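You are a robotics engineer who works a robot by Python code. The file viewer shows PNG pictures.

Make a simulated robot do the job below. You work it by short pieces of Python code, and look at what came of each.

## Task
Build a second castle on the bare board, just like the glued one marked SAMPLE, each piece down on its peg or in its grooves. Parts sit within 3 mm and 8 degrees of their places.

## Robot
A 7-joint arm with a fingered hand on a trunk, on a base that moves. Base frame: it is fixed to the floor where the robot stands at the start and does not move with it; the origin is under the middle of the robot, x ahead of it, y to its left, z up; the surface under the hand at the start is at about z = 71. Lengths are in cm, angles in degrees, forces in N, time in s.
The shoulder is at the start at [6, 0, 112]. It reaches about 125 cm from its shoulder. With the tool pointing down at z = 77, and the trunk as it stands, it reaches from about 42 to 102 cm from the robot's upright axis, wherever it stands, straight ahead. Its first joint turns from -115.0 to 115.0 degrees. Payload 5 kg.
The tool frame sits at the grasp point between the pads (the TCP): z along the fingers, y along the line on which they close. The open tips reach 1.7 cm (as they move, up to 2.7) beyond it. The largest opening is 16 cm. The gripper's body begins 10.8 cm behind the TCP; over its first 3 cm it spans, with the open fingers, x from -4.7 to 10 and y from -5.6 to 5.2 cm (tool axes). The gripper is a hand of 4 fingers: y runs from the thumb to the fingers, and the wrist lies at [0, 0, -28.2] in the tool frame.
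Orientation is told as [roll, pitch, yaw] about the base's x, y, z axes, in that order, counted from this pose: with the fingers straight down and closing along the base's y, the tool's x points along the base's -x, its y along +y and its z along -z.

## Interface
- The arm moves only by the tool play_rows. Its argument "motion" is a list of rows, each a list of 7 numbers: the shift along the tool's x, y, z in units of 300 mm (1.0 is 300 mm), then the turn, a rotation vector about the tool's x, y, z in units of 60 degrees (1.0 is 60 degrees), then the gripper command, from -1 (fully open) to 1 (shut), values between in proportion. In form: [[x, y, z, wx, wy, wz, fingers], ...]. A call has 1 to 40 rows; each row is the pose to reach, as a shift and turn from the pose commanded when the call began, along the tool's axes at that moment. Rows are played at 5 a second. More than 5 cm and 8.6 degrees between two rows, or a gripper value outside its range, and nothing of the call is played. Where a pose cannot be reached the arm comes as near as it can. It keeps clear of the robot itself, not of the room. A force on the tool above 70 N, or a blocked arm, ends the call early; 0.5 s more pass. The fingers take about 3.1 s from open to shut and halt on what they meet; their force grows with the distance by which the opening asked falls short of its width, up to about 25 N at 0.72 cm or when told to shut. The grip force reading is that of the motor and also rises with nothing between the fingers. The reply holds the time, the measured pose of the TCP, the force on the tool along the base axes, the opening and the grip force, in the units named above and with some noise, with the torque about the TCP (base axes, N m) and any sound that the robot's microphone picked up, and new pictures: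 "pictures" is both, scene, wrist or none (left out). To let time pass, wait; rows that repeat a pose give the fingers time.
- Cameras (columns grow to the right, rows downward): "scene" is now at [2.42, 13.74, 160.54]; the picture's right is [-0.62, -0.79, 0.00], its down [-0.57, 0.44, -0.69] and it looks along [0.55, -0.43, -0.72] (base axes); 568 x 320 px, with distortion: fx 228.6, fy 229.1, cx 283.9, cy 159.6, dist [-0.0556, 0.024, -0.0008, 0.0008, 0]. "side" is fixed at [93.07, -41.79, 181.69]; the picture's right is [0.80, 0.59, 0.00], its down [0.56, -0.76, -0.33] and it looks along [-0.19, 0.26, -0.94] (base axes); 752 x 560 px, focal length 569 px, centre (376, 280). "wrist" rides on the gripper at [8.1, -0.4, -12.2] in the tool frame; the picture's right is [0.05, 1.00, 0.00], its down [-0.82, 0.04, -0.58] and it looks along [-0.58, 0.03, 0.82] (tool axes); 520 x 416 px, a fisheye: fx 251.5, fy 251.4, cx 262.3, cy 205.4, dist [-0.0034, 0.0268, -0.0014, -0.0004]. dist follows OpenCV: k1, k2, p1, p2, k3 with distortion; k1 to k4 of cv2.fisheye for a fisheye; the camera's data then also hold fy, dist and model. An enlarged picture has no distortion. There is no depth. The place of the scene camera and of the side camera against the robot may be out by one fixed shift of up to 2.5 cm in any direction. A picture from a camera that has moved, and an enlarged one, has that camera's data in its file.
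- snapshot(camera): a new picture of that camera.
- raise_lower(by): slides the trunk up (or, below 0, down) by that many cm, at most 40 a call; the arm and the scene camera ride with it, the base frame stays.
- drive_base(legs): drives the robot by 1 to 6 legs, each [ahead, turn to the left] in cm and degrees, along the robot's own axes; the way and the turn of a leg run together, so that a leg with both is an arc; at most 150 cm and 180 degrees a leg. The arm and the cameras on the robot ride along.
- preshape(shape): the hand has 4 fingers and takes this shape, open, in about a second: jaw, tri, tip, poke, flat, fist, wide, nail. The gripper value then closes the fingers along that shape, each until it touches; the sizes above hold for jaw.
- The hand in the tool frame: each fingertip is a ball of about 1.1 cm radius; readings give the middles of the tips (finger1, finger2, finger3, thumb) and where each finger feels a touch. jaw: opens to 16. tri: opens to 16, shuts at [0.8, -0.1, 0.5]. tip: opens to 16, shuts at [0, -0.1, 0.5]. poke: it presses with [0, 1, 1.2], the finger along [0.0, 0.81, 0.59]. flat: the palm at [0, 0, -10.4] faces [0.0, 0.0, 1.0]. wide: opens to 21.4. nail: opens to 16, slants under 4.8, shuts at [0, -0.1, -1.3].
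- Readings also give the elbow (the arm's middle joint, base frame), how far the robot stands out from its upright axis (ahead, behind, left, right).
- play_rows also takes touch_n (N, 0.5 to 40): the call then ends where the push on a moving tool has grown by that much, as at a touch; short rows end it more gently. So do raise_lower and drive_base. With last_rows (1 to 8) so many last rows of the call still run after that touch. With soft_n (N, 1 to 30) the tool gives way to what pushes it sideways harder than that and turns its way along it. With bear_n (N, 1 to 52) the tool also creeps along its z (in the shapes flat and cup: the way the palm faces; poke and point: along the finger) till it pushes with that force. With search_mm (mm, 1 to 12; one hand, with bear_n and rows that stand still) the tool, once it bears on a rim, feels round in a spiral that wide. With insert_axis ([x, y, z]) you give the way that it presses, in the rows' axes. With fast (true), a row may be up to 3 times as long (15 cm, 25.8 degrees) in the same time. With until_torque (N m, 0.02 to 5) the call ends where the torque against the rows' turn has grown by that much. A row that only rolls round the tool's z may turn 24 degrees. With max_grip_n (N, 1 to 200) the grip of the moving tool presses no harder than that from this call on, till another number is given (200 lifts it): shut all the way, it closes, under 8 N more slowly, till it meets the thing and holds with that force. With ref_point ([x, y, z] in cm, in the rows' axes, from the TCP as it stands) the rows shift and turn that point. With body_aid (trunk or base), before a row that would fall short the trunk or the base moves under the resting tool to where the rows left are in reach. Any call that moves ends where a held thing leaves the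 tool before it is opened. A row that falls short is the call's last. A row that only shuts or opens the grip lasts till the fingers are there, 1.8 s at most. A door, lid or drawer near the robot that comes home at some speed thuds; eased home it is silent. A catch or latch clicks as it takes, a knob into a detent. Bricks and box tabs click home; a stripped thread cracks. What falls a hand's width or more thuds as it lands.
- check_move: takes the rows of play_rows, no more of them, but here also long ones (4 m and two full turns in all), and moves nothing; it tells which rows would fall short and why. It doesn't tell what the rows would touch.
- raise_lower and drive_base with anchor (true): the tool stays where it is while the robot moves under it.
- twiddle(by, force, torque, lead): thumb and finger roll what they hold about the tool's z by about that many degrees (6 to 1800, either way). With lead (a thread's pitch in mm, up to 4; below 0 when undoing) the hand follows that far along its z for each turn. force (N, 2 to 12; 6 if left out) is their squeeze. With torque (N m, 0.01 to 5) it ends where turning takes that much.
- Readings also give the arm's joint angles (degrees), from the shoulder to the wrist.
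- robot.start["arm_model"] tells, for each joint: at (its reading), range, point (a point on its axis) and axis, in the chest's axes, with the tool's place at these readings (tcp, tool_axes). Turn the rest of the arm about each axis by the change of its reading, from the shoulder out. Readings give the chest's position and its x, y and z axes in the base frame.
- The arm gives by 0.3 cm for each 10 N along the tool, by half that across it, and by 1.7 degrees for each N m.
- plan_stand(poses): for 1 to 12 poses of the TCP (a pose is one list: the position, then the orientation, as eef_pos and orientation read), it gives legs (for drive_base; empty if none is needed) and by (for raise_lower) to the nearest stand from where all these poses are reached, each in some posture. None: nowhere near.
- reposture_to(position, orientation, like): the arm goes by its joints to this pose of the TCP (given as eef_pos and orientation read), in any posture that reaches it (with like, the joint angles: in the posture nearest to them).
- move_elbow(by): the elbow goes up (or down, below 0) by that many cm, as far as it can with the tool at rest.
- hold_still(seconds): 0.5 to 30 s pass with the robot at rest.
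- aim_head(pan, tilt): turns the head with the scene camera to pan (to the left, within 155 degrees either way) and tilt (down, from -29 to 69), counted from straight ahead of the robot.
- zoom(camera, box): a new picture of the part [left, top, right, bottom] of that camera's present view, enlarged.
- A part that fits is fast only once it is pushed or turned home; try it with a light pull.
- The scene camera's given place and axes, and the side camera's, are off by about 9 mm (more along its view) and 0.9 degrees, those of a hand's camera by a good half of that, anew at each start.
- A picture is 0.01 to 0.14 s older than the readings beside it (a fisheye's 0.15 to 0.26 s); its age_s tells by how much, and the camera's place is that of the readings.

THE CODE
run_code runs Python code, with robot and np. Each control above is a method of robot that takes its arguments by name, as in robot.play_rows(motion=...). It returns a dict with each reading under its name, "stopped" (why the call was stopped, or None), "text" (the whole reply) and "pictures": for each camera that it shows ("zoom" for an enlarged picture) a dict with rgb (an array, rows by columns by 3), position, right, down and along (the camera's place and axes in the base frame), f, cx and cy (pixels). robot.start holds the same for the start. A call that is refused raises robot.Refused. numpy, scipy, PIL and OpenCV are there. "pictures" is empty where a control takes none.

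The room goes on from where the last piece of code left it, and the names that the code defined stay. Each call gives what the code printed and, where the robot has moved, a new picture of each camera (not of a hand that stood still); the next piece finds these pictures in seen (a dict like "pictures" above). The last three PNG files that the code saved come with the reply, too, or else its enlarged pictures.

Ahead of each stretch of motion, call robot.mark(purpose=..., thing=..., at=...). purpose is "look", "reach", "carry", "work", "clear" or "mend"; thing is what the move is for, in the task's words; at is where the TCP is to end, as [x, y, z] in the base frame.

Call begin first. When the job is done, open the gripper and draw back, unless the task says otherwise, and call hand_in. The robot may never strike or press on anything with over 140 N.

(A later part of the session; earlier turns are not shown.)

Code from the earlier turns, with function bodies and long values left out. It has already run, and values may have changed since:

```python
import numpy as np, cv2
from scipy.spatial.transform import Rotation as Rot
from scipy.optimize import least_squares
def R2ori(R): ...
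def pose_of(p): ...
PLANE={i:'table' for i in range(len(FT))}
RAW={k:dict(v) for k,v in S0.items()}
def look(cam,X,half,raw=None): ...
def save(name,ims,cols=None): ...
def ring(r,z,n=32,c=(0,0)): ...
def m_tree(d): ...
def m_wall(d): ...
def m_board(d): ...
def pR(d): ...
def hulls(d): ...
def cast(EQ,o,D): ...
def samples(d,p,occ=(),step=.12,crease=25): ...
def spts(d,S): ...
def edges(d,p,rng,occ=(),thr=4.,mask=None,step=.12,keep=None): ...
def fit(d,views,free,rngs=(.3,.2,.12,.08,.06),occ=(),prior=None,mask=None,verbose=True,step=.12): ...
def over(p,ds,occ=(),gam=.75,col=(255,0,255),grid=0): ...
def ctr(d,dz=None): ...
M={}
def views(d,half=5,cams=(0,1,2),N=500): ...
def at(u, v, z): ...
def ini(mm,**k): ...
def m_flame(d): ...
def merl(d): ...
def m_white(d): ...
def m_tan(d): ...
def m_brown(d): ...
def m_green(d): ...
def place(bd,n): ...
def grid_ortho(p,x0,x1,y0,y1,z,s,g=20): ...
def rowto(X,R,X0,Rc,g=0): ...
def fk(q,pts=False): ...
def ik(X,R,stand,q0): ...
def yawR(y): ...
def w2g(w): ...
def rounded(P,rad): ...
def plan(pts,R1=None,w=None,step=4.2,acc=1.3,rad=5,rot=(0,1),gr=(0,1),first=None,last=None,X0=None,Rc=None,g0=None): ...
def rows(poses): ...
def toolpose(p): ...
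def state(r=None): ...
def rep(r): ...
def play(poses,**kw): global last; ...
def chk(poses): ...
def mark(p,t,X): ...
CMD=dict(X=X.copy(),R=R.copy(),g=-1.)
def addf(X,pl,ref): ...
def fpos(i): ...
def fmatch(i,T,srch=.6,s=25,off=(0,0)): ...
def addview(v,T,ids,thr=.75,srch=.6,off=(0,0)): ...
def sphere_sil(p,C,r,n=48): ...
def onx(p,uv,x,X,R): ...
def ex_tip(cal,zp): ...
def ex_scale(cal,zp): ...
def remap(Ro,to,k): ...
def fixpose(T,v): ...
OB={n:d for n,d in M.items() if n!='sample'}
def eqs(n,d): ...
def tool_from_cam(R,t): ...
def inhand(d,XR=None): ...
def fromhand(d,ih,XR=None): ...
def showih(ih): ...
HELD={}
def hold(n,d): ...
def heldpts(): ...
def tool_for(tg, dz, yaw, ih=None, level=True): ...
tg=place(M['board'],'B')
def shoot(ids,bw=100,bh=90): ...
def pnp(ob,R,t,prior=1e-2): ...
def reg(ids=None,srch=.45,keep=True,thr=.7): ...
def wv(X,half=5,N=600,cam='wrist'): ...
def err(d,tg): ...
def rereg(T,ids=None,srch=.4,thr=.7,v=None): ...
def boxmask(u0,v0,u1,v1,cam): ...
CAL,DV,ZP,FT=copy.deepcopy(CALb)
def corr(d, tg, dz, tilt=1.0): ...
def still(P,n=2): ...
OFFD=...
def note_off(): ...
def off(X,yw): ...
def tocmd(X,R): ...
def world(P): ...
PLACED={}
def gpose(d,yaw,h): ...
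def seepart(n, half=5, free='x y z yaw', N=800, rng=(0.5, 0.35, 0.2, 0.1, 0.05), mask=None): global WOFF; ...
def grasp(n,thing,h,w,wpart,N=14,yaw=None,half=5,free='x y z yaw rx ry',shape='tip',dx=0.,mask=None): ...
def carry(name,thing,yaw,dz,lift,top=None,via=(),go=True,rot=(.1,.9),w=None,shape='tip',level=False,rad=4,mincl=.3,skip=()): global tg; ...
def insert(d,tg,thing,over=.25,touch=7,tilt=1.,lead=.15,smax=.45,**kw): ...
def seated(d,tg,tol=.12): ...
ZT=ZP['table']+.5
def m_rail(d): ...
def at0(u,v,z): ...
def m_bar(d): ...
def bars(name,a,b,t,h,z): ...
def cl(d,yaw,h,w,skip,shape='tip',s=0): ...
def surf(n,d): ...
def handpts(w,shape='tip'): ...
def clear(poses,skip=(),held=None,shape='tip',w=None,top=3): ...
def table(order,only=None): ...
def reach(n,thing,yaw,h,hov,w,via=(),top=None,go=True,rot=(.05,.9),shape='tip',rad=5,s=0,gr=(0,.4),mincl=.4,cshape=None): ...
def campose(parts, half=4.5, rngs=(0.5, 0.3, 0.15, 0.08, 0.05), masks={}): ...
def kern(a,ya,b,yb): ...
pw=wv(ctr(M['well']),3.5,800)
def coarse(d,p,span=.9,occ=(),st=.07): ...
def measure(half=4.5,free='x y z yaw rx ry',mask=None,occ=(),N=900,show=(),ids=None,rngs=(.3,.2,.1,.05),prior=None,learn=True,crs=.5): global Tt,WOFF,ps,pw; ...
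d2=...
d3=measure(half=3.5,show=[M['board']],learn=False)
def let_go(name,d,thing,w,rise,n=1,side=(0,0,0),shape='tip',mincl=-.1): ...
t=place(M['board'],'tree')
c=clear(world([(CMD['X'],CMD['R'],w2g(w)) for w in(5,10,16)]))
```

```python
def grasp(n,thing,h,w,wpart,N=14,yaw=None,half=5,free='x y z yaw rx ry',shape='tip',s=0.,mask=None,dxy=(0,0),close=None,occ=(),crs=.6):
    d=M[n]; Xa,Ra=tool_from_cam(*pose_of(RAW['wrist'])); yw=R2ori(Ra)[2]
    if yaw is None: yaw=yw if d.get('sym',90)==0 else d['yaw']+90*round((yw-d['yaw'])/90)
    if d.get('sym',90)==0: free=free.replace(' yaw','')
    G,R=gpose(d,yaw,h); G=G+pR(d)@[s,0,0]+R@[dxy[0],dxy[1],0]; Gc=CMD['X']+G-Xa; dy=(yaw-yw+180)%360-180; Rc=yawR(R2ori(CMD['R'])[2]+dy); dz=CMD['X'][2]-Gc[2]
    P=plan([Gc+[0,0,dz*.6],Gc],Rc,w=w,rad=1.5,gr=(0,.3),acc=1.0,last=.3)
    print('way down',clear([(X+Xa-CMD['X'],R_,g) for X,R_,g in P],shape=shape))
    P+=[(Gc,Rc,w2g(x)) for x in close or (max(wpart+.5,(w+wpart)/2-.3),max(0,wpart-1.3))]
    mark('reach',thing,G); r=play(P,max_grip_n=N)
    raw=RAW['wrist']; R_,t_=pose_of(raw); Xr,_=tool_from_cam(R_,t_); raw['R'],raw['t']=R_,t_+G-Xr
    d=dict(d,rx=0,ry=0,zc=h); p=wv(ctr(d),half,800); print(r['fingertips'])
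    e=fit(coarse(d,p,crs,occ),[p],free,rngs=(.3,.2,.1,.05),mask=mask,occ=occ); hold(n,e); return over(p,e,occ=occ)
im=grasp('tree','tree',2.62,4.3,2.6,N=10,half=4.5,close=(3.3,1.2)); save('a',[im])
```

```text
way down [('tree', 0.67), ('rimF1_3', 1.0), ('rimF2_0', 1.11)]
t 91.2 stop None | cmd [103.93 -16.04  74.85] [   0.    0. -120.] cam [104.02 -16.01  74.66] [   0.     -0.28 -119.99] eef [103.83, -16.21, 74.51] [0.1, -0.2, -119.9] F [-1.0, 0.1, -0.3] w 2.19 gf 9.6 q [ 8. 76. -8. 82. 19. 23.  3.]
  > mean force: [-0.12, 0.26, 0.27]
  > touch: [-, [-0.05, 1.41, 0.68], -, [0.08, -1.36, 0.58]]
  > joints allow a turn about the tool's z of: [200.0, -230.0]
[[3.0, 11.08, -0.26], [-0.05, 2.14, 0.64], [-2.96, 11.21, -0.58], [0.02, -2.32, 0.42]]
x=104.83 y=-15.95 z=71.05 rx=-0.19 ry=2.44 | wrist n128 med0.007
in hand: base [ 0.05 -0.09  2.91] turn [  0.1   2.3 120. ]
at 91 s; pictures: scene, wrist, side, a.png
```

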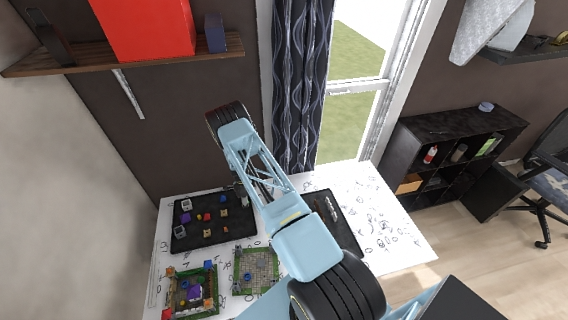

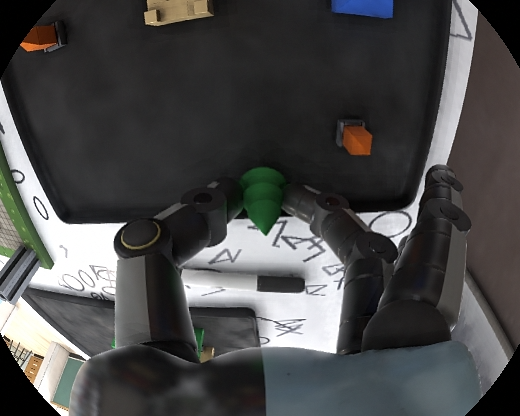

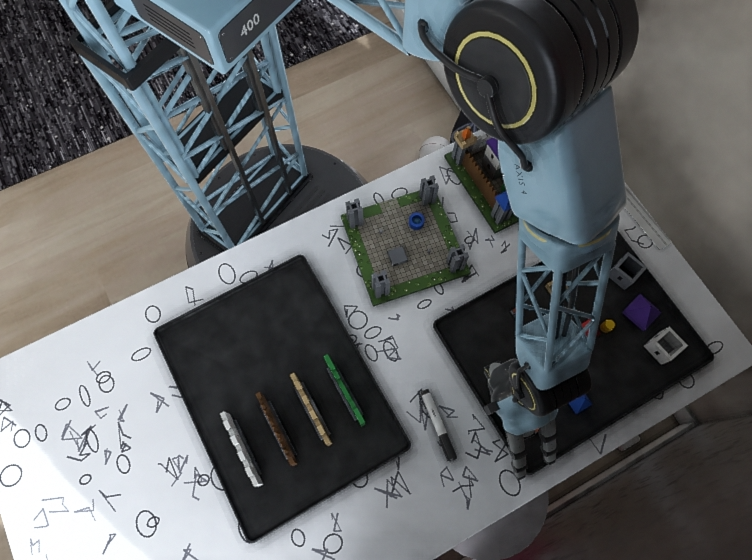

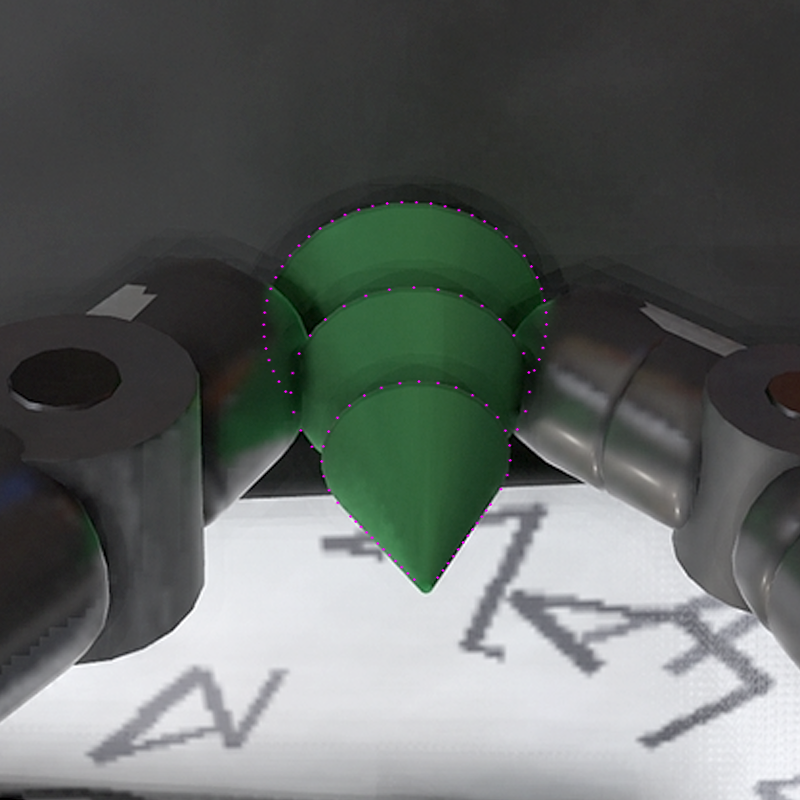

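```python
r=carry('tree','tree',-143,1.6,6.0,top=80.5,shape='tip',w=2.6,rot=(.05,.6))
if r:
    d2=measure(half=4.5,show=[M['board']]); ph=wv(ctr(d2),4.5,700,'scene'); save('b',[over(ph,[d2])])
```

```text
15 every row is in reach [('B', 0.44), ('board', 0.79), ('tray', 2.26), ('rimF1_2', 2.71)] | seated [('board', 1.22), ('well', 1.58), ('tray', 1.9)]
t 94.3 stop None | cmd [75.27  1.21 77.12] [   0.    0. -143.] cam [75.24  1.27 76.73] [  -0.01   -0.35 -143.12] eef [75.12, 1.24, 76.77] [0.1, -0.3, -143.1] F [-0.3, 0.5, 0.0] w 2.16 gf 10.6 q [  8.  69.   9. 127.  30. -17.  19.]
  > mean force: [-0.22, -0.11, -0.54]
  > touch: [-, [-0.1, 1.33, 0.6], -, [0.15, -1.49, 0.49]]
  > joints allow a turn about the tool's z of: [220.0, -320.0]
reg 15 tiles 13 of 13 marks, med 0.004 shift [ 0.68 -0.02 -0.51 -0.03 -0.06  0.04]
rereg 13 of 13 marks, med 0.003 shift [-0.  0.  0. -0. -0.  0.]
offset [ 0.67  0.03 -0.91] turn [-0.24  0.22 -0.07]
x=75.94 y=1.22 z=73.07 rx=2.10 ry=0.92 | wrist n275 med0.006
in hand: base [ 0.03 -0.09  3.13] turn [  1.9   1.6 120. ]
base off by [-0.13 -0.02  1.49] yaw 0.00 tilt 2.10 0.92
at 94 s; pictures: scene, wrist, side, a.png, b.png
```

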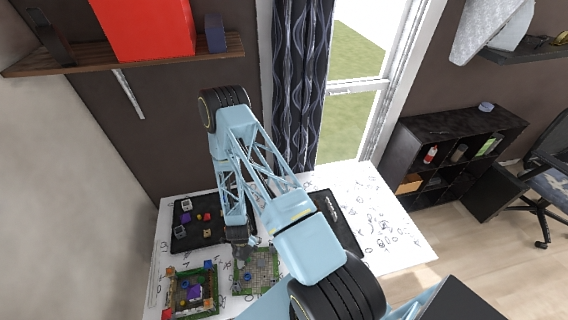

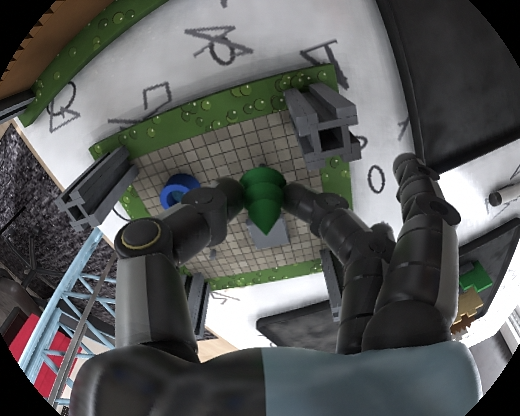

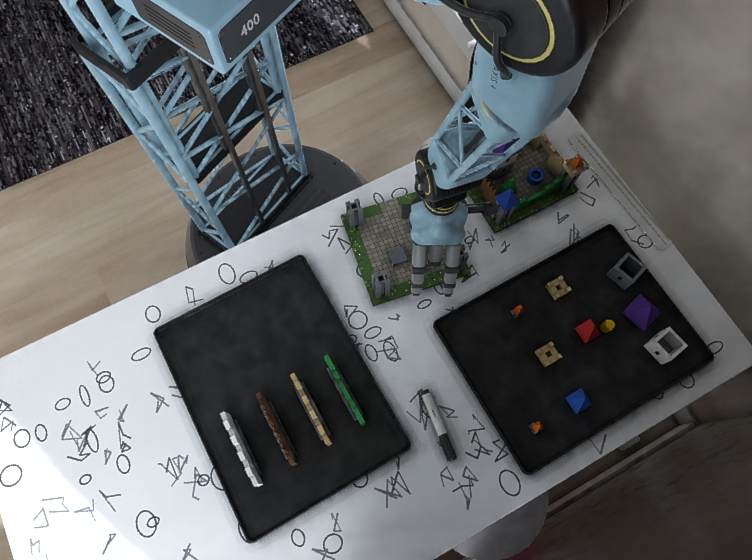

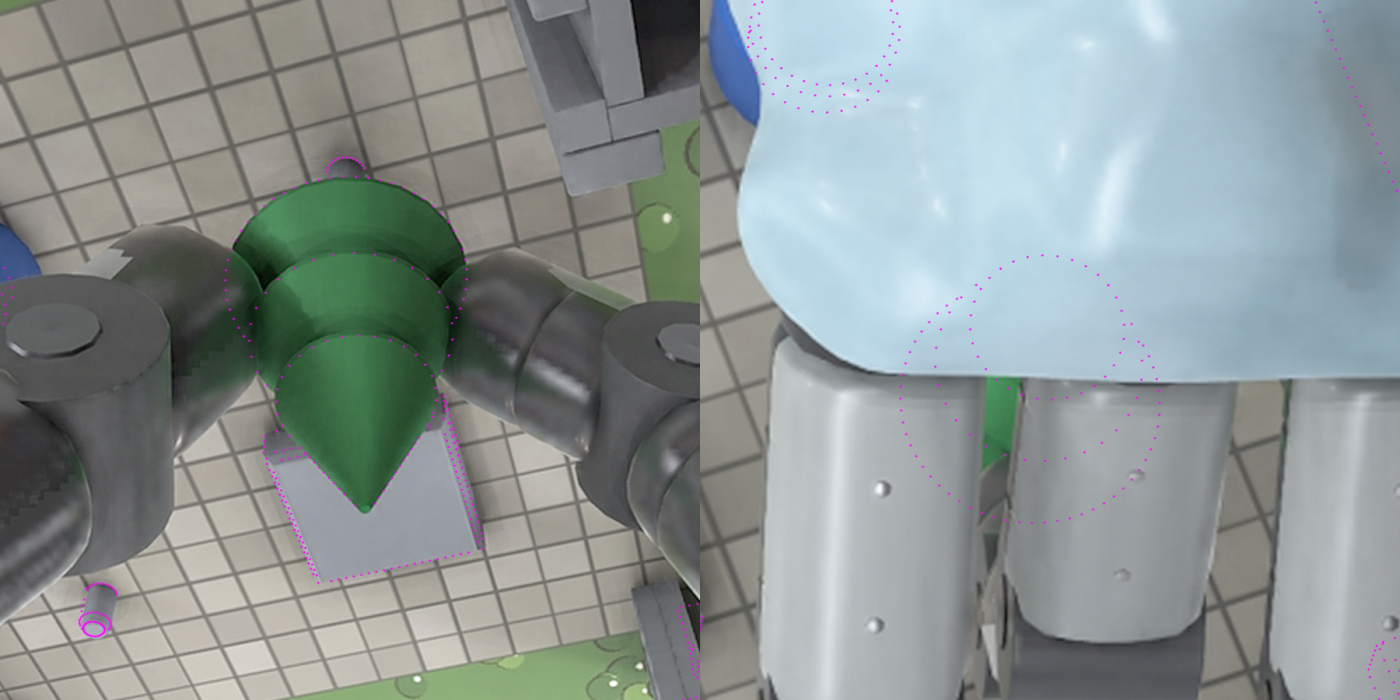

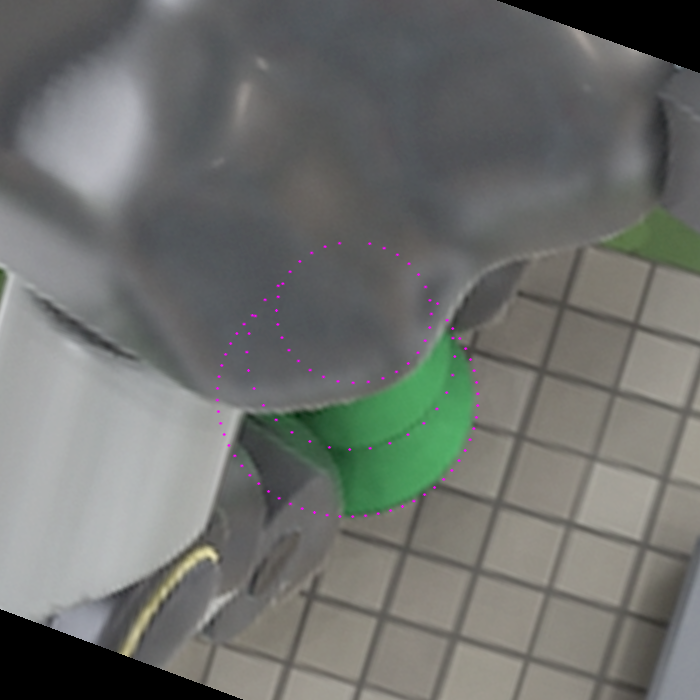

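```python
SOFF=[None]
def regscene():
    raw=RAW['scene']; raw.pop('R',None); raw.pop('t',None); R,t=pose_of(raw)
    if SOFF[0] is not None: t=t+SOFF[0]
    raw['R'],raw['t']=R,t; c=ctr(M['board'],0); T=[look('scene',c+[a,b,0],12) for a,b in((6,6),(6,-6),(-6,6),(-6,-6))]
    for srch,pl in((1.3,('table',)),(.3,('table','board'))):
        for p in T: p['R'],p['t']=R,t
        ob=[]
        for i in range(len(FT)):
            if PLANE[i] in pl and np.linalg.norm(fpos(i)-c)<24:
                r=fmatch(i,T,srch,s=15)
                if r and r[0]>.7: ob.append((i,r[1]))
        P=np.array([fpos(i) for i,v in ob]); rays=np.array([v for i,v in ob])
        def un(x):
            Q=Rot.from_rotvec(np.radians(x[3:])).as_matrix(); return Q@R,t+x[:3]
        def f(x):
            Rn,tn=un(x); Xc=(P-tn)@Rn; return np.r_[(Xc-rays*np.sum(Xc*rays,1,keepdims=True)).ravel(),x[:3]*.02,x[3:]*.1]
        s=least_squares(f,np.zeros(6),loss='cauchy',f_scale=.2); s=least_squares(f,s.x,loss='cauchy',f_scale=.03); R,t=un(s.x)
        print('scene',len(ob),'marks, med %.3f'%np.median(np.linalg.norm(s.fun[:-6].reshape(-1,3),axis=1)),s.x.round(2))
    raw.pop('R'); raw.pop('t'); SOFF[0]=t-pose_of(raw)[1]; raw['R'],raw['t']=R,t
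regscene()
ph=wv(ctr(d2),4.5,700,'scene')
def greenish(p,uv,P):
    if p['cam']!='scene': return np.ones(len(uv),bool)
    return (uv[:,0]>345)&(uv[:,1]>345)&(uv[:,0]+uv[:,1]>785)
ph['blur']=2.
dj=fit(d2,[pw,ph],'x y z rx ry',rngs=(.12,.08,.05),mask=greenish,step=.06); err(dj,tg); showih(inhand(dj))
ds=fit(d2,[ph],'x y',rngs=(.12,.08,.05),mask=greenish,step=.06); err(ds,tg)
save('a',[over(ph,[dj,M['board']],occ=[dj]),cv2.resize(over(pw,[dj]),(700,700))])
```

```text
scene 6 marks, med 0.007 [ 0.06 -0.06  0.16  0.05  0.   -0.01]
scene 15 marks, med 0.012 [-0.04 -0.07 -0.04  0.04 -0.03 -0.  ]
x=75.95 y=1.23 z=73.09 rx=2.04 ry=0.98 | wrist n274 med0.007 scene n9 med0.033
base off by [-0.12 -0.02  1.51] yaw 0.00 tilt 2.04 0.98
in hand: base [ 0.04 -0.09  3.11] turn [  1.8   1.6 120. ]
x=76.00 y=1.31 | scene n25 med0.012
base off by [-0.07  0.07  1.49] yaw 0.00 tilt 2.10 0.92
at 94 s; pictures: a.png
```

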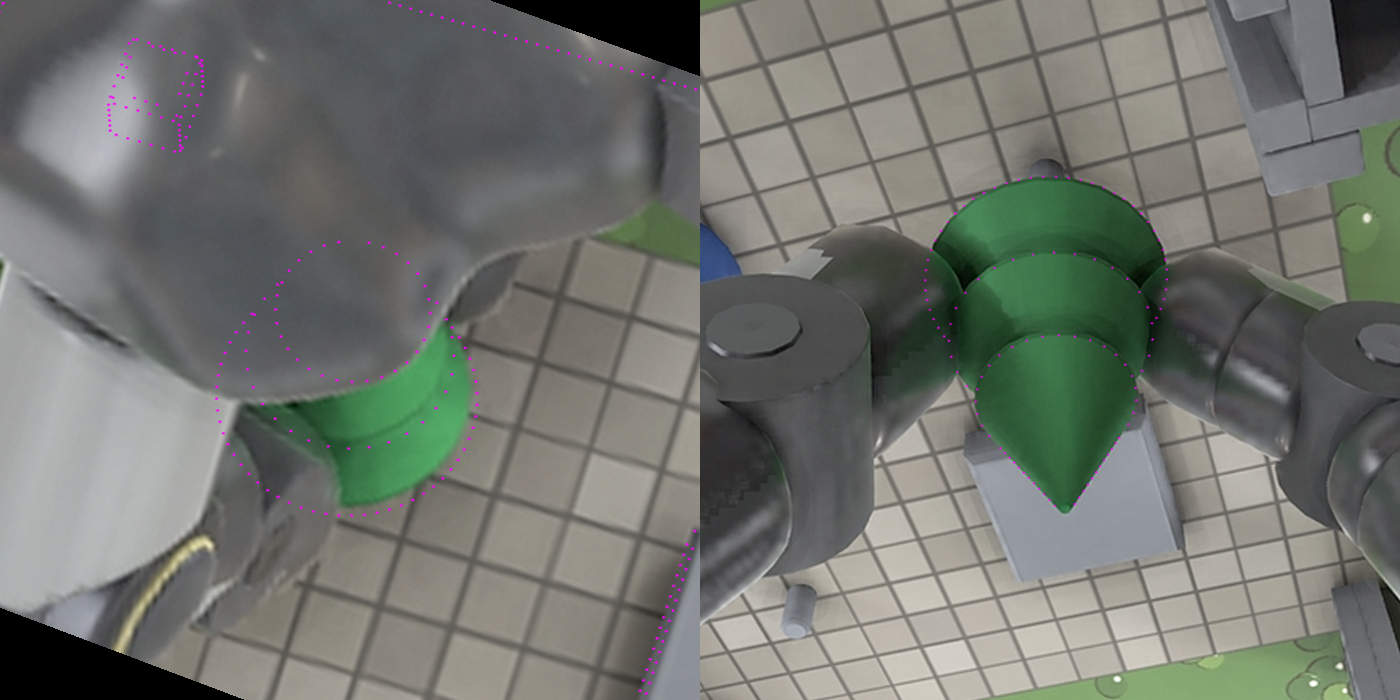

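```python
ph['wt']=5
dj=fit(dict(ds,z=ds['z']+.13,x=ds['x']+.02),[pw,ph],'x y z rx ry',rngs=(.15,.1,.06),mask=greenish,step=.06); err(dj,tg); showih(inhand(dj))
HELD.update(d=dj,ih=inhand(dj))
r=insert(dj,tg,'tree',lead=.1,over=.22,touch=4,smax=.3)
d3=measure(half=4.5,show=[M['board']],learn=False); seated(d3,tg,tol=.2)
```

```text
x=76.02 y=1.32 z=73.28 rx=1.21 ry=2.67 | wrist n271 med0.009 scene n60 med0.008
base off by [-0.12  0.03  1.7 ] yaw 0.00 tilt 1.21 2.67
in hand: base [ 0.07 -0.13  2.92] turn [  0.4   2.8 120. ]
base off by [-0.12  0.03  1.7 ] yaw 0.00 tilt 1.21 2.67
t 95.8 stop stopped in row 5: the force on the tool changed by as much as was asked; the commanded pose now lies on the row's line, as far along as the tool got | cmd [75.27  1.09 76.39] [   2.9    1.3 -143.2] cam [75.27  1.09 76.39] [   2.88    1.35 -143.15] eef [75.24, 1.21, 76.13] [2.9, 1.3, -143.0] F [0.1, 0.5, 1.9] w 2.18 gf 9.9 q [  9.  70.  11. 128.  30. -24.  19.]
  > touch: [-, [-0.09, 1.5, 0.73], -, [0.11, -1.38, 0.41]]
  > joints allow a turn about the tool's z of: [220.0, -320.0]
  > stopped in row 5: the force on the tool changed by as much as was asked; the commanded pose now lies on the row's line, as far along as the tool got
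reg 15 tiles 11 of 11 marks, med 0.003 shift [ 0.82  0.16 -0.83 -0.04  0.06  0.05]
rereg 13 of 13 marks, med 0.002 shift [-0.01  0.    0.01 -0.01 -0.03  0.  ]
x=76.12 y=1.20 z=72.49 rx=1.02 ry=-1.77 | wrist n267 med0.006
in hand: base [ 0.04 -0.1   3.09] turn [  2.    1.9 120. ]
base off by [ 0.17 -0.09  0.91] yaw 0.00 tilt 1.02 -1.77
NOT SEATED
at 96 s; pictures: scene, wrist, side, a.png
```

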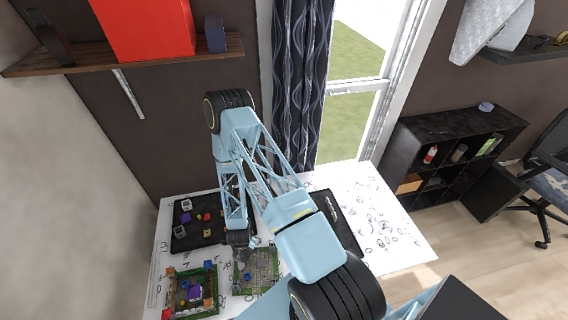

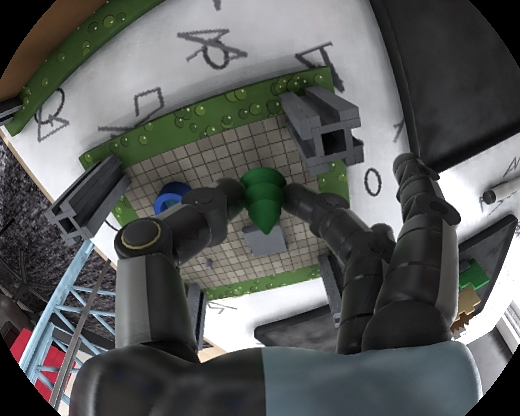

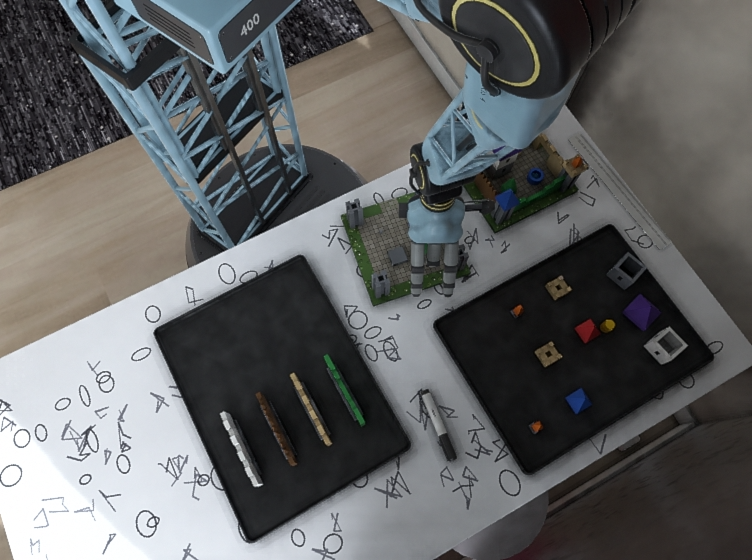

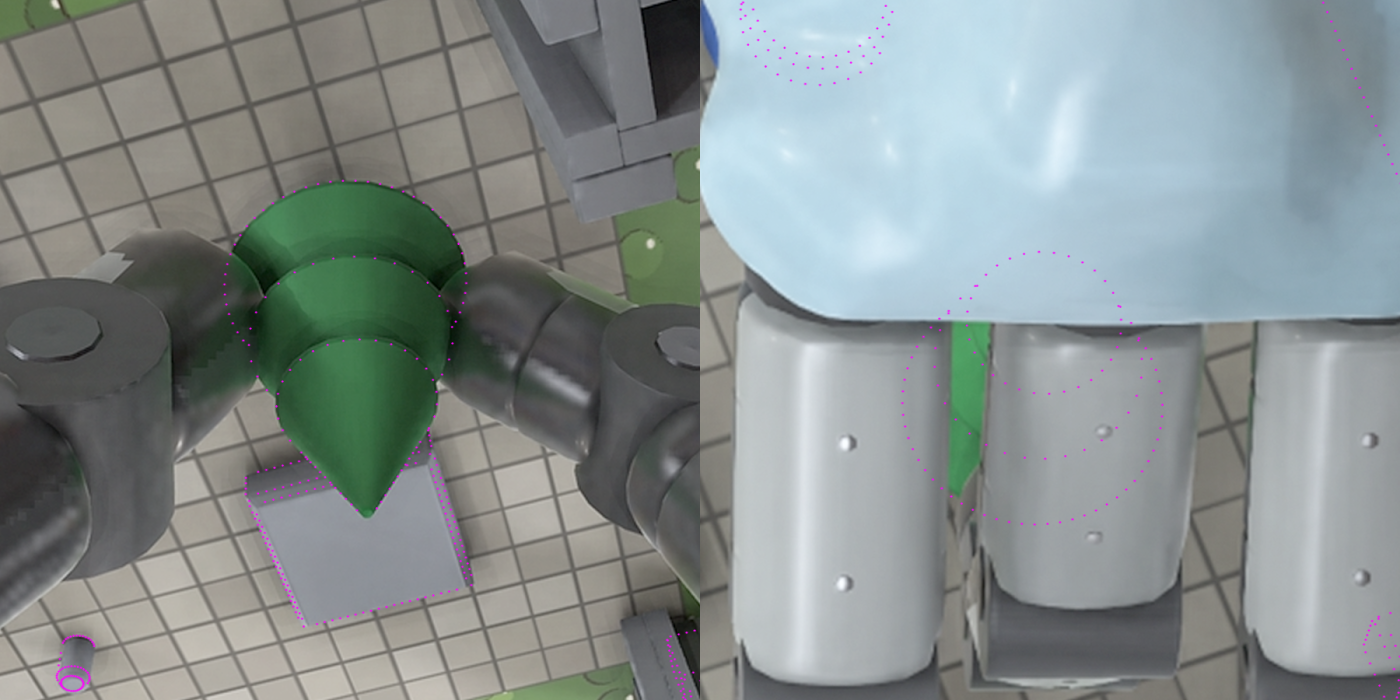

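```python
def play(poses,**kw):
    global last
    X0=CMD['X'].copy(); R00=CMD['R'].copy(); mo=rows(poses); r=robot.play_rows(motion=mo,pictures='both',**kw); last=r
    CMD['X'],CMD['R'],CMD['g']=poses[-1]
    if r['stopped']:
        import re
        m=re.search(r'row (\d+)',str(r['stopped'])); k=min(int(m.group(1)),len(poses))-1 if m else len(poses)-1
        X,R=state(r); Xs=np.array([X0]+[p[0] for p in poses[:k+1]]); S=np.vstack([np.linspace(a,b,20) for a,b in zip(Xs[:-1],Xs[1:])])
        CMD['X']=S[np.linalg.norm(S-(X+[0,0,.15]),axis=1).argmin()]; CMD['R']=poses[k][1]; CMD['g']=poses[k][2]
    elif 'bear_n' in kw or 'soft_n' in kw: CMD['X'],CMD['R']=state(r)
    rep(r); return r
Xa,Ra=tool_from_cam(*pose_of(RAW['wrist'])); CMD['X']=Xa-off(CMD['X'],-143)
X1,R1=corr(d3,tg,1.2); print(X1-CMD['X'],R2ori(R1))
mark('mend','tree',Xa-[0,0,.9])
r=play(still([(CMD['X']+[0,0,.25],CMD['R'],CMD['g']),(X1,R1,CMD['g'])],2))
d2=measure(half=4.5,show=[M['board']],learn=False)
```

```text
[-0.08  0.15  0.29] [   2.63   -0.68 -143.17]
t 96.6 stop None | cmd [75.3   1.35 76.81] [   2.6   -0.7 -143.2] cam [75.41  1.33 76.64] [   2.52   -0.83 -143.1 ] eef [75.34, 1.38, 76.58] [2.6, -0.9, -143.1] F [-0.9, 0.0, 0.4] w 2.18 gf 9.8 q [  6.  69.   9. 127.  34. -20.  18.]
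  > mean force: [-0.34, -0.13, -0.08]
  > touch: [-, [-0.11, 1.43, 0.53], -, [0.13, -1.34, 0.51]]
  > joints allow a turn about the tool's z of: [220.0, -320.0]
reg 15 tiles 12 of 12 marks, med 0.003 shift [ 0.58 -0.03 -0.69  0.33 -0.15 -0.05]
rereg 12 of 12 marks, med 0.003 shift [-0.01  0.01 -0.   -0.04 -0.03  0.  ]
x=76.05 y=1.35 z=72.80 rx=0.24 ry=-0.07 | wrist n268 med0.006
in hand: base [ 0.04 -0.09  3.1 ] turn [  1.9   1.9 120. ]
base off by [0.03 0.02 1.21] yaw 0.00 tilt 0.24 -0.07
at 97 s; pictures: scene, wrist, side, a.png
```

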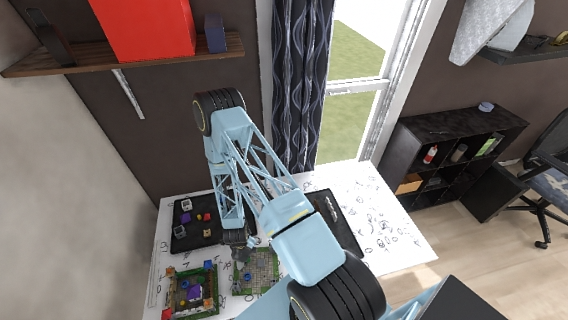

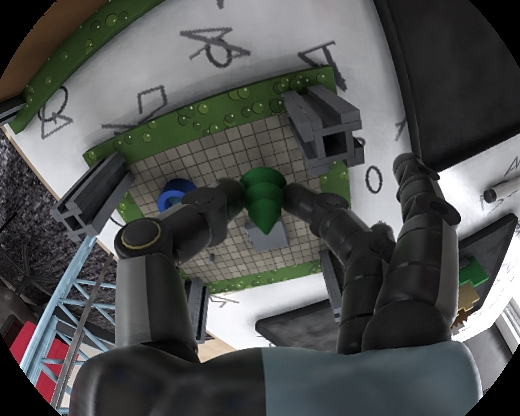

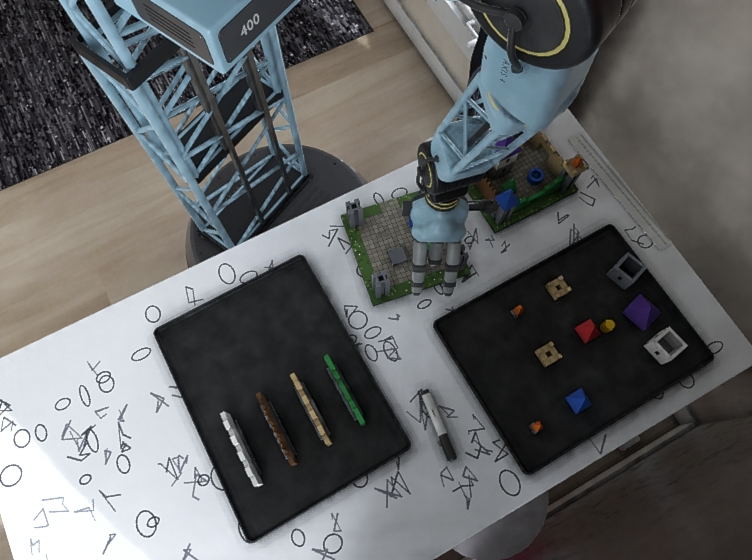

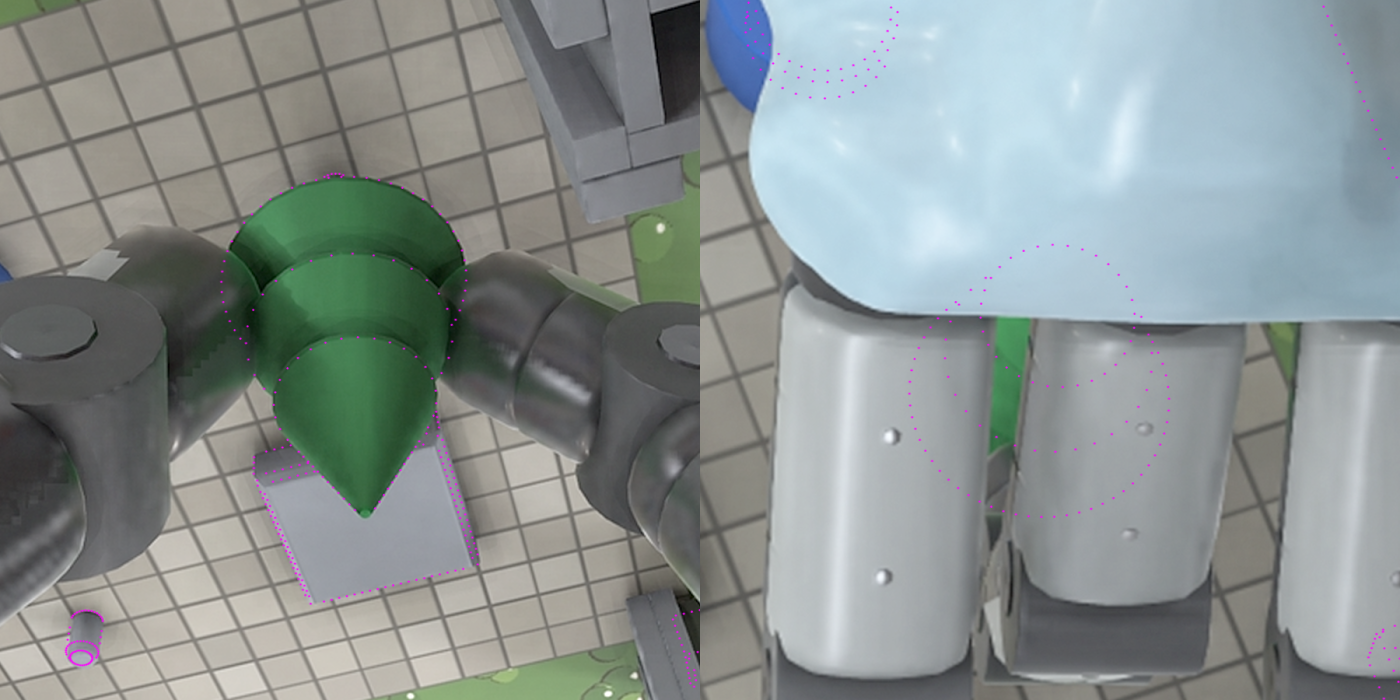

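```python
r=insert(dict(d2,x=d2['x']+.015,y=d2['y']+.01),tg,'tree',lead=.08,over=.25,touch=5,smax=.3,tilt=0)
d3=measure(half=4.5,show=[M['board']],learn=False); seated(d3,tg,tol=.15)
```

```text
base off by [0.05 0.03 1.21] yaw 0.00 tilt 0.24 -0.07
t 99.1 stop stopped in row 9: the force on the tool changed by as much as was asked; the commanded pose now lies on the row's line, as far along as the tool got | cmd [75.26  1.32 75.48] [   2.6   -0.7 -143.2] cam [75.26  1.32 75.34] [   2.42   -0.96 -143.11] eef [75.06, 1.39, 75.21] [2.6, -0.9, -143.1] F [-0.1, -0.7, 2.8] w 2.19 gf 10.2 q [  6.  71.   9. 126.  33. -21.  18.]
  > touch: [-, [0.01, 1.41, 0.63], -, [0.16, -1.38, 0.43]]
  > joints allow a turn about the tool's z of: [220.0, -320.0]
  > stopped in row 9: the force on the tool changed by as much as was asked; the commanded pose now lies on the row's line, as far along as the tool got
reg 16 tiles 11 of 11 marks, med 0.003 shift [ 0.7   0.05 -0.77 -0.07 -0.07 -0.05]
rereg 10 of 10 marks, med 0.004 shift [ 0.   -0.    0.   -0.   -0.01 -0.01]
x=76.01 y=1.33 z=71.53 rx=0.13 ry=-0.14 | wrist n267 med0.011
in hand: base [ 0.08 -0.09  3.04] turn [  2.2   1.6 120. ]
base off by [-0.01 -0.   -0.06] yaw 0.00 tilt 0.13 -0.14
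seated
at 99 s; pictures: scene, wrist, side, a.png
```

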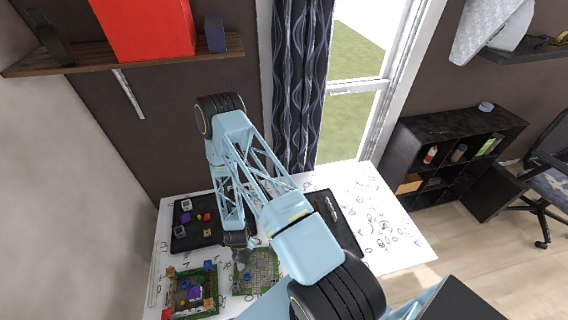

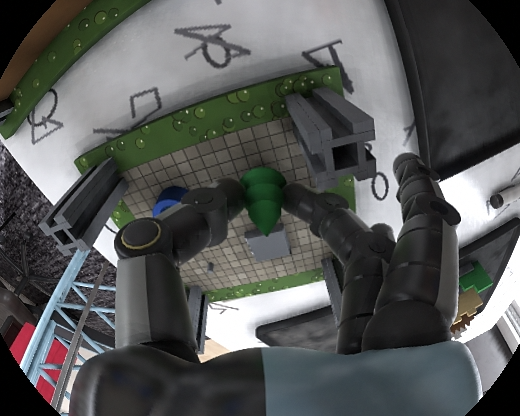

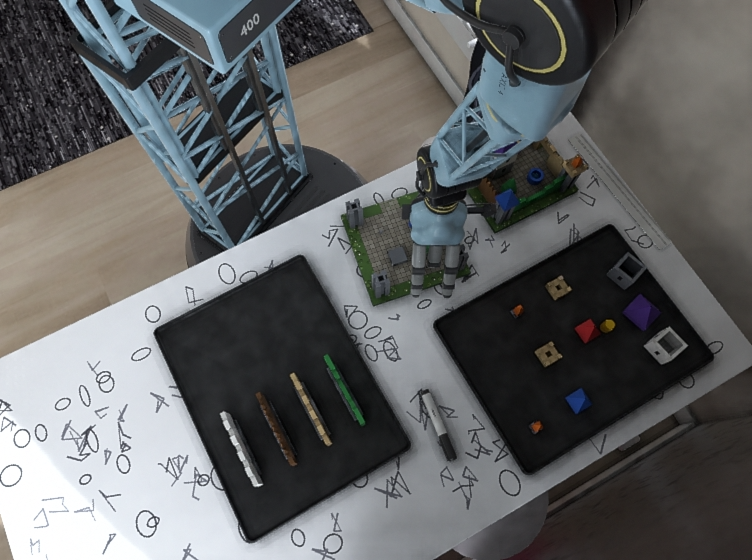

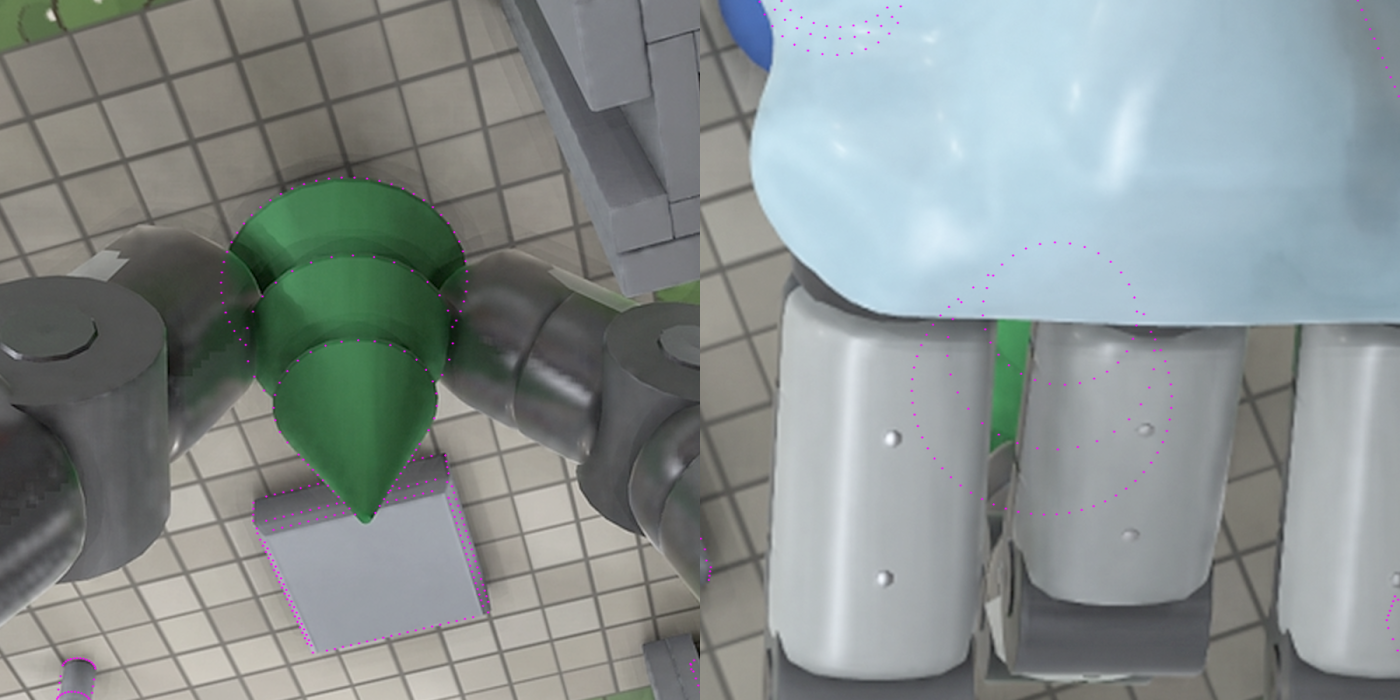

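```python
r=let_go('tree',d3,'tree',4.4,6.5)
if r:
    r=reach('barrel','barrel',-132,1.55,3.4,3.4,top=81.5,via=[CMD['X']+[4,.6,1.0]],gr=(.3,.6))
    if r: im,e=seepart('barrel',half=3,free='x y z',rng=(.5,.3,.15,.08,.05)); save('a',[im])
```

```text
clear [('tree', 0.78), ('well', 1.65), ('board', 2.09)] every row is in reach
t 101.5 stop None | cmd [75.26  1.32 81.98] [   2.6   -0.7 -143.2] cam [75.1   1.27 81.74] [   2.46   -0.94 -143.06] eef [75.16, 1.27, 81.62] [2.6, -0.9, -143.1] F [-0.3, 0.2, -0.6] w 4.4 gf 0.0 q [  5.  62.   8. 131.  35. -17.  18.]
  > joints allow a turn about the tool's z of: [220.0, -330.0]
15 every row is in reach [('B', 1.76), ('barrel', 1.87), ('red', 2.71)] at grasp [('tray', 0.3), ('red', 1.41), ('rimF2_3', 1.7)]
t 104.5 stop None | cmd [112.19   9.24  77.11] [   0.    0. -132.] cam [112.14   9.28  76.67] [  -0.21   -0.27 -132.13] eef [112.21, 9.21, 76.52] [-0.3, -0.2, -132.0] F [-0.2, 0.6, 0.7] w 3.38 gf 0.0 q [-19.  81. -20.  69.  35.  36.  27.]
  > mean force: [0.39, -0.14, -0.56]
  > joints allow a turn about the tool's z of: [160.0, -250.0]
x=112.98 y=9.12 z=71.05 | wrist n74 med0.005
shift [-0.05  0.22 -0.15] yaw 0.0
offset [ 0.77  0.26 -0.97] turn [-0.06  0.34 -0.13]
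at 105 s; pictures: scene, wrist, side, a.png
```

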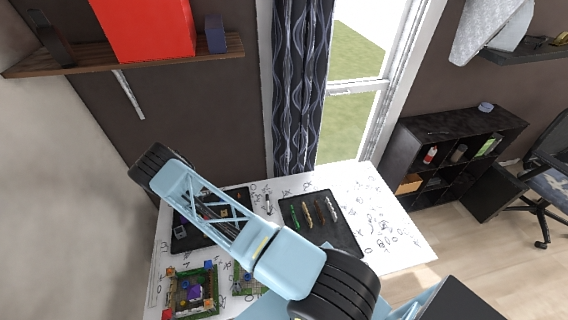

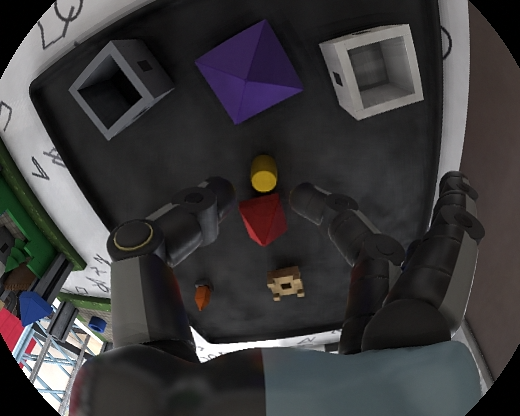

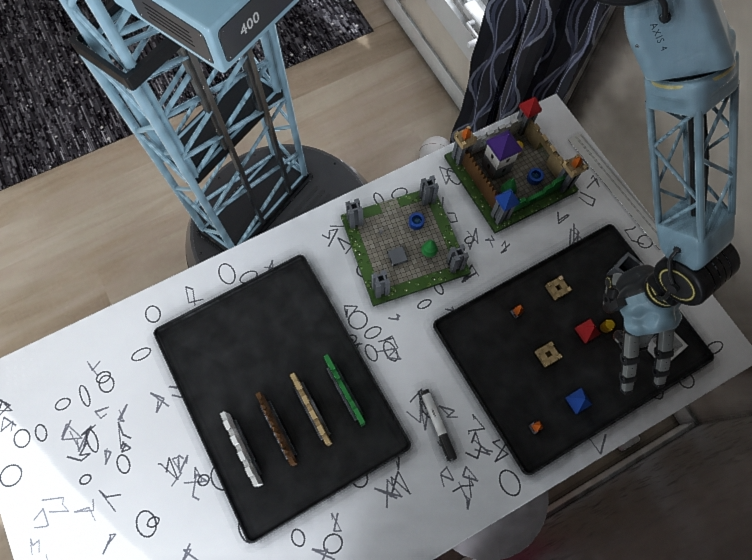

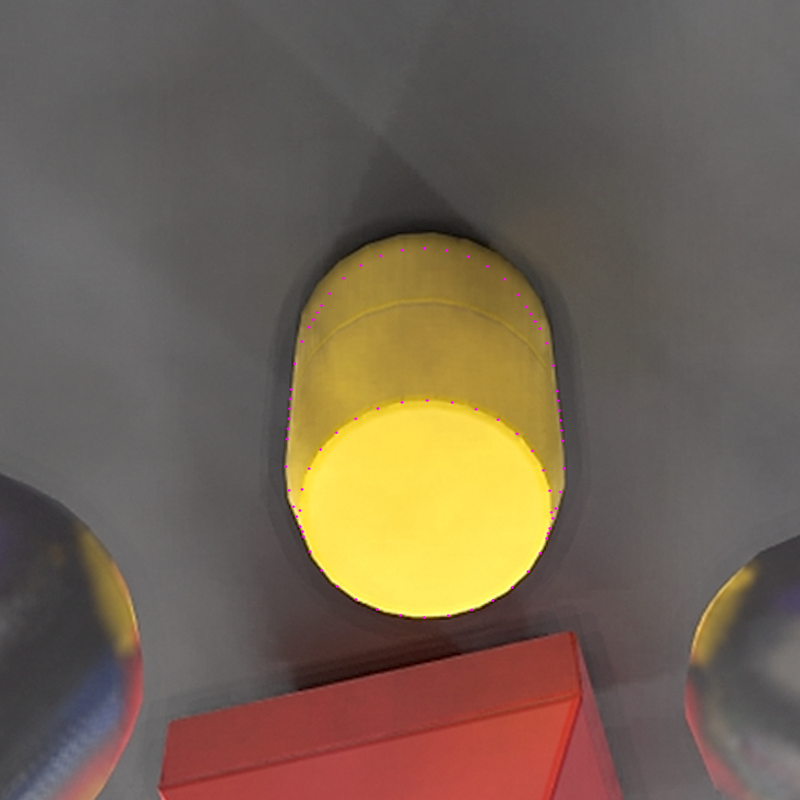

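```python
print(last['elbow'])
OFFD.pop()
V=campose({n:M[n] for n in('kg','kw','purple','red','bat1')},rngs=(.3,.15,.08,.05)); note_off()
def m_barrel(d): return [np.array(ring(d['r'],0)+ring(d['r'],d['zt'])+ring(d['r0'],d['h']))]
b=dict(M['barrel'],m_=m_barrel,zt=2.0,r=1.0,r0=.89); pw=wv(ctr(b),3,800); ps=wv(ctr(b),3,600,'side')
b=fit(b,[pw,ps],'x y r r0 h zt',rngs=(.15,.1,.05),step=.05); M['barrel']=b; OB['barrel']=b
save('a',[over(pw,b),cv2.resize(over(ps,b),(800,800))])
```

```text
[82.61, 14.43, 140.06]
campose {'kg': 0.004, 'kw': 0.008, 'purple': 0.007, 'red': 0.009, 'bat1': 0.006} moved [ 0.02 -0.02 -0.12] [-0.04  0.22  0.09]
offset [ 0.75  0.22 -1.06] turn [-0.1   0.56 -0.05]
x=112.93 y=9.34 r=1.00 r0=0.88 h=2.52 zt=2.03 | wrist n237 med0.003 side n239 med0.003
at 105 s; pictures: a.png
```

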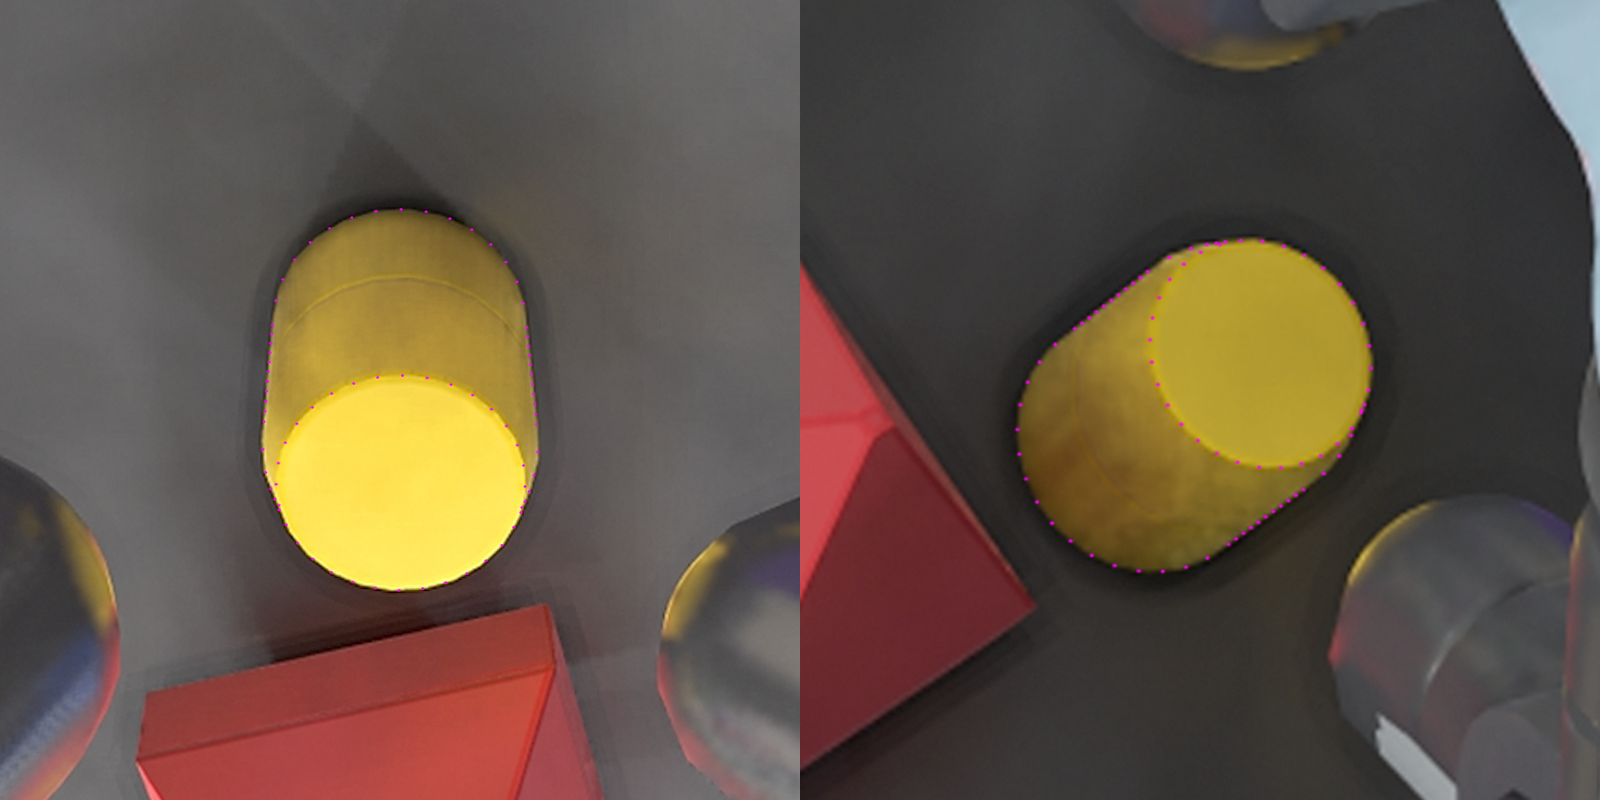

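```python
im=grasp('barrel','barrel',1.62,3.3,2.0,N=10,half=3,close=(2.6,.6))
V=campose({n:M[n] for n in('kg','kw','purple')},rngs=(.3,.15,.08,.05))
d=dict(HELD['d'],z=ZT+.02); pw=wv(ctr(d),3,800); e=fit(coarse(d,pw,.4),[pw],'x y rx ry',rngs=(.15,.1,.05),step=.05); hold('barrel',e); save('b',[over(pw,e)])
r=carry('barrel','barrel',-195,1.55,7.5,top=82.5,via=[[82,1,83.5]],w=2.0,rot=(.05,.7),go=False)
```

```text
way down [('tray', 0.37), ('barrel', 0.65), ('red', 1.38)]
t 107.5 stop None | cmd [112.26   9.06  74.03] [   0.    0. -132.] cam [112.15   9.08  73.61] [  -0.2    -0.17 -132.05] eef [112.08, 9.0, 73.58] [-0.3, -0.2, -132.0] F [-0.4, -0.3, -0.1] w 1.77 gf 10.4 q [-18.  84. -20.  66.  35.  36.  28.]
  > mean force: [0.0, -0.02, -0.02]
  > touch: [-, [0.19, 0.99, 0.52], -, [0.23, -1.01, 0.3]]
  > joints allow a turn about the tool's z of: [160.0, -250.0]
[[2.99, 10.77, -0.08], [0.06, 1.82, 0.55], [-2.99, 10.99, -0.32], [0.05, -2.04, 0.32]]
x=113.07 y=9.37 z=70.94 rx=0.05 ry=0.09 | wrist n86 med0.004
in hand: base [ 0.11 -0.01  2.02] turn [  0.1  -0.2 132.1]
campose {'kg': 0.004, 'kw': 0.006, 'purple': 0.006} moved [-0.   -0.14 -0.04] [-0.01  0.02  0.01]
x=113.07 y=9.22 rx=0.07 ry=0.10 | wrist n236 med0.003
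in hand: base [ 0.12 -0.01  2.01] turn [  0.1  -0.2 132. ]
20 every row is in reach [('board', 0.99), ('B', 1.76), ('red', 1.91), ('C', 2.07)] | seated [('board', 0.32), ('tray', 1.0), ('D', 1.81)]
NOT PLAYED
at 107 s; pictures: scene, wrist, side, b.png
```

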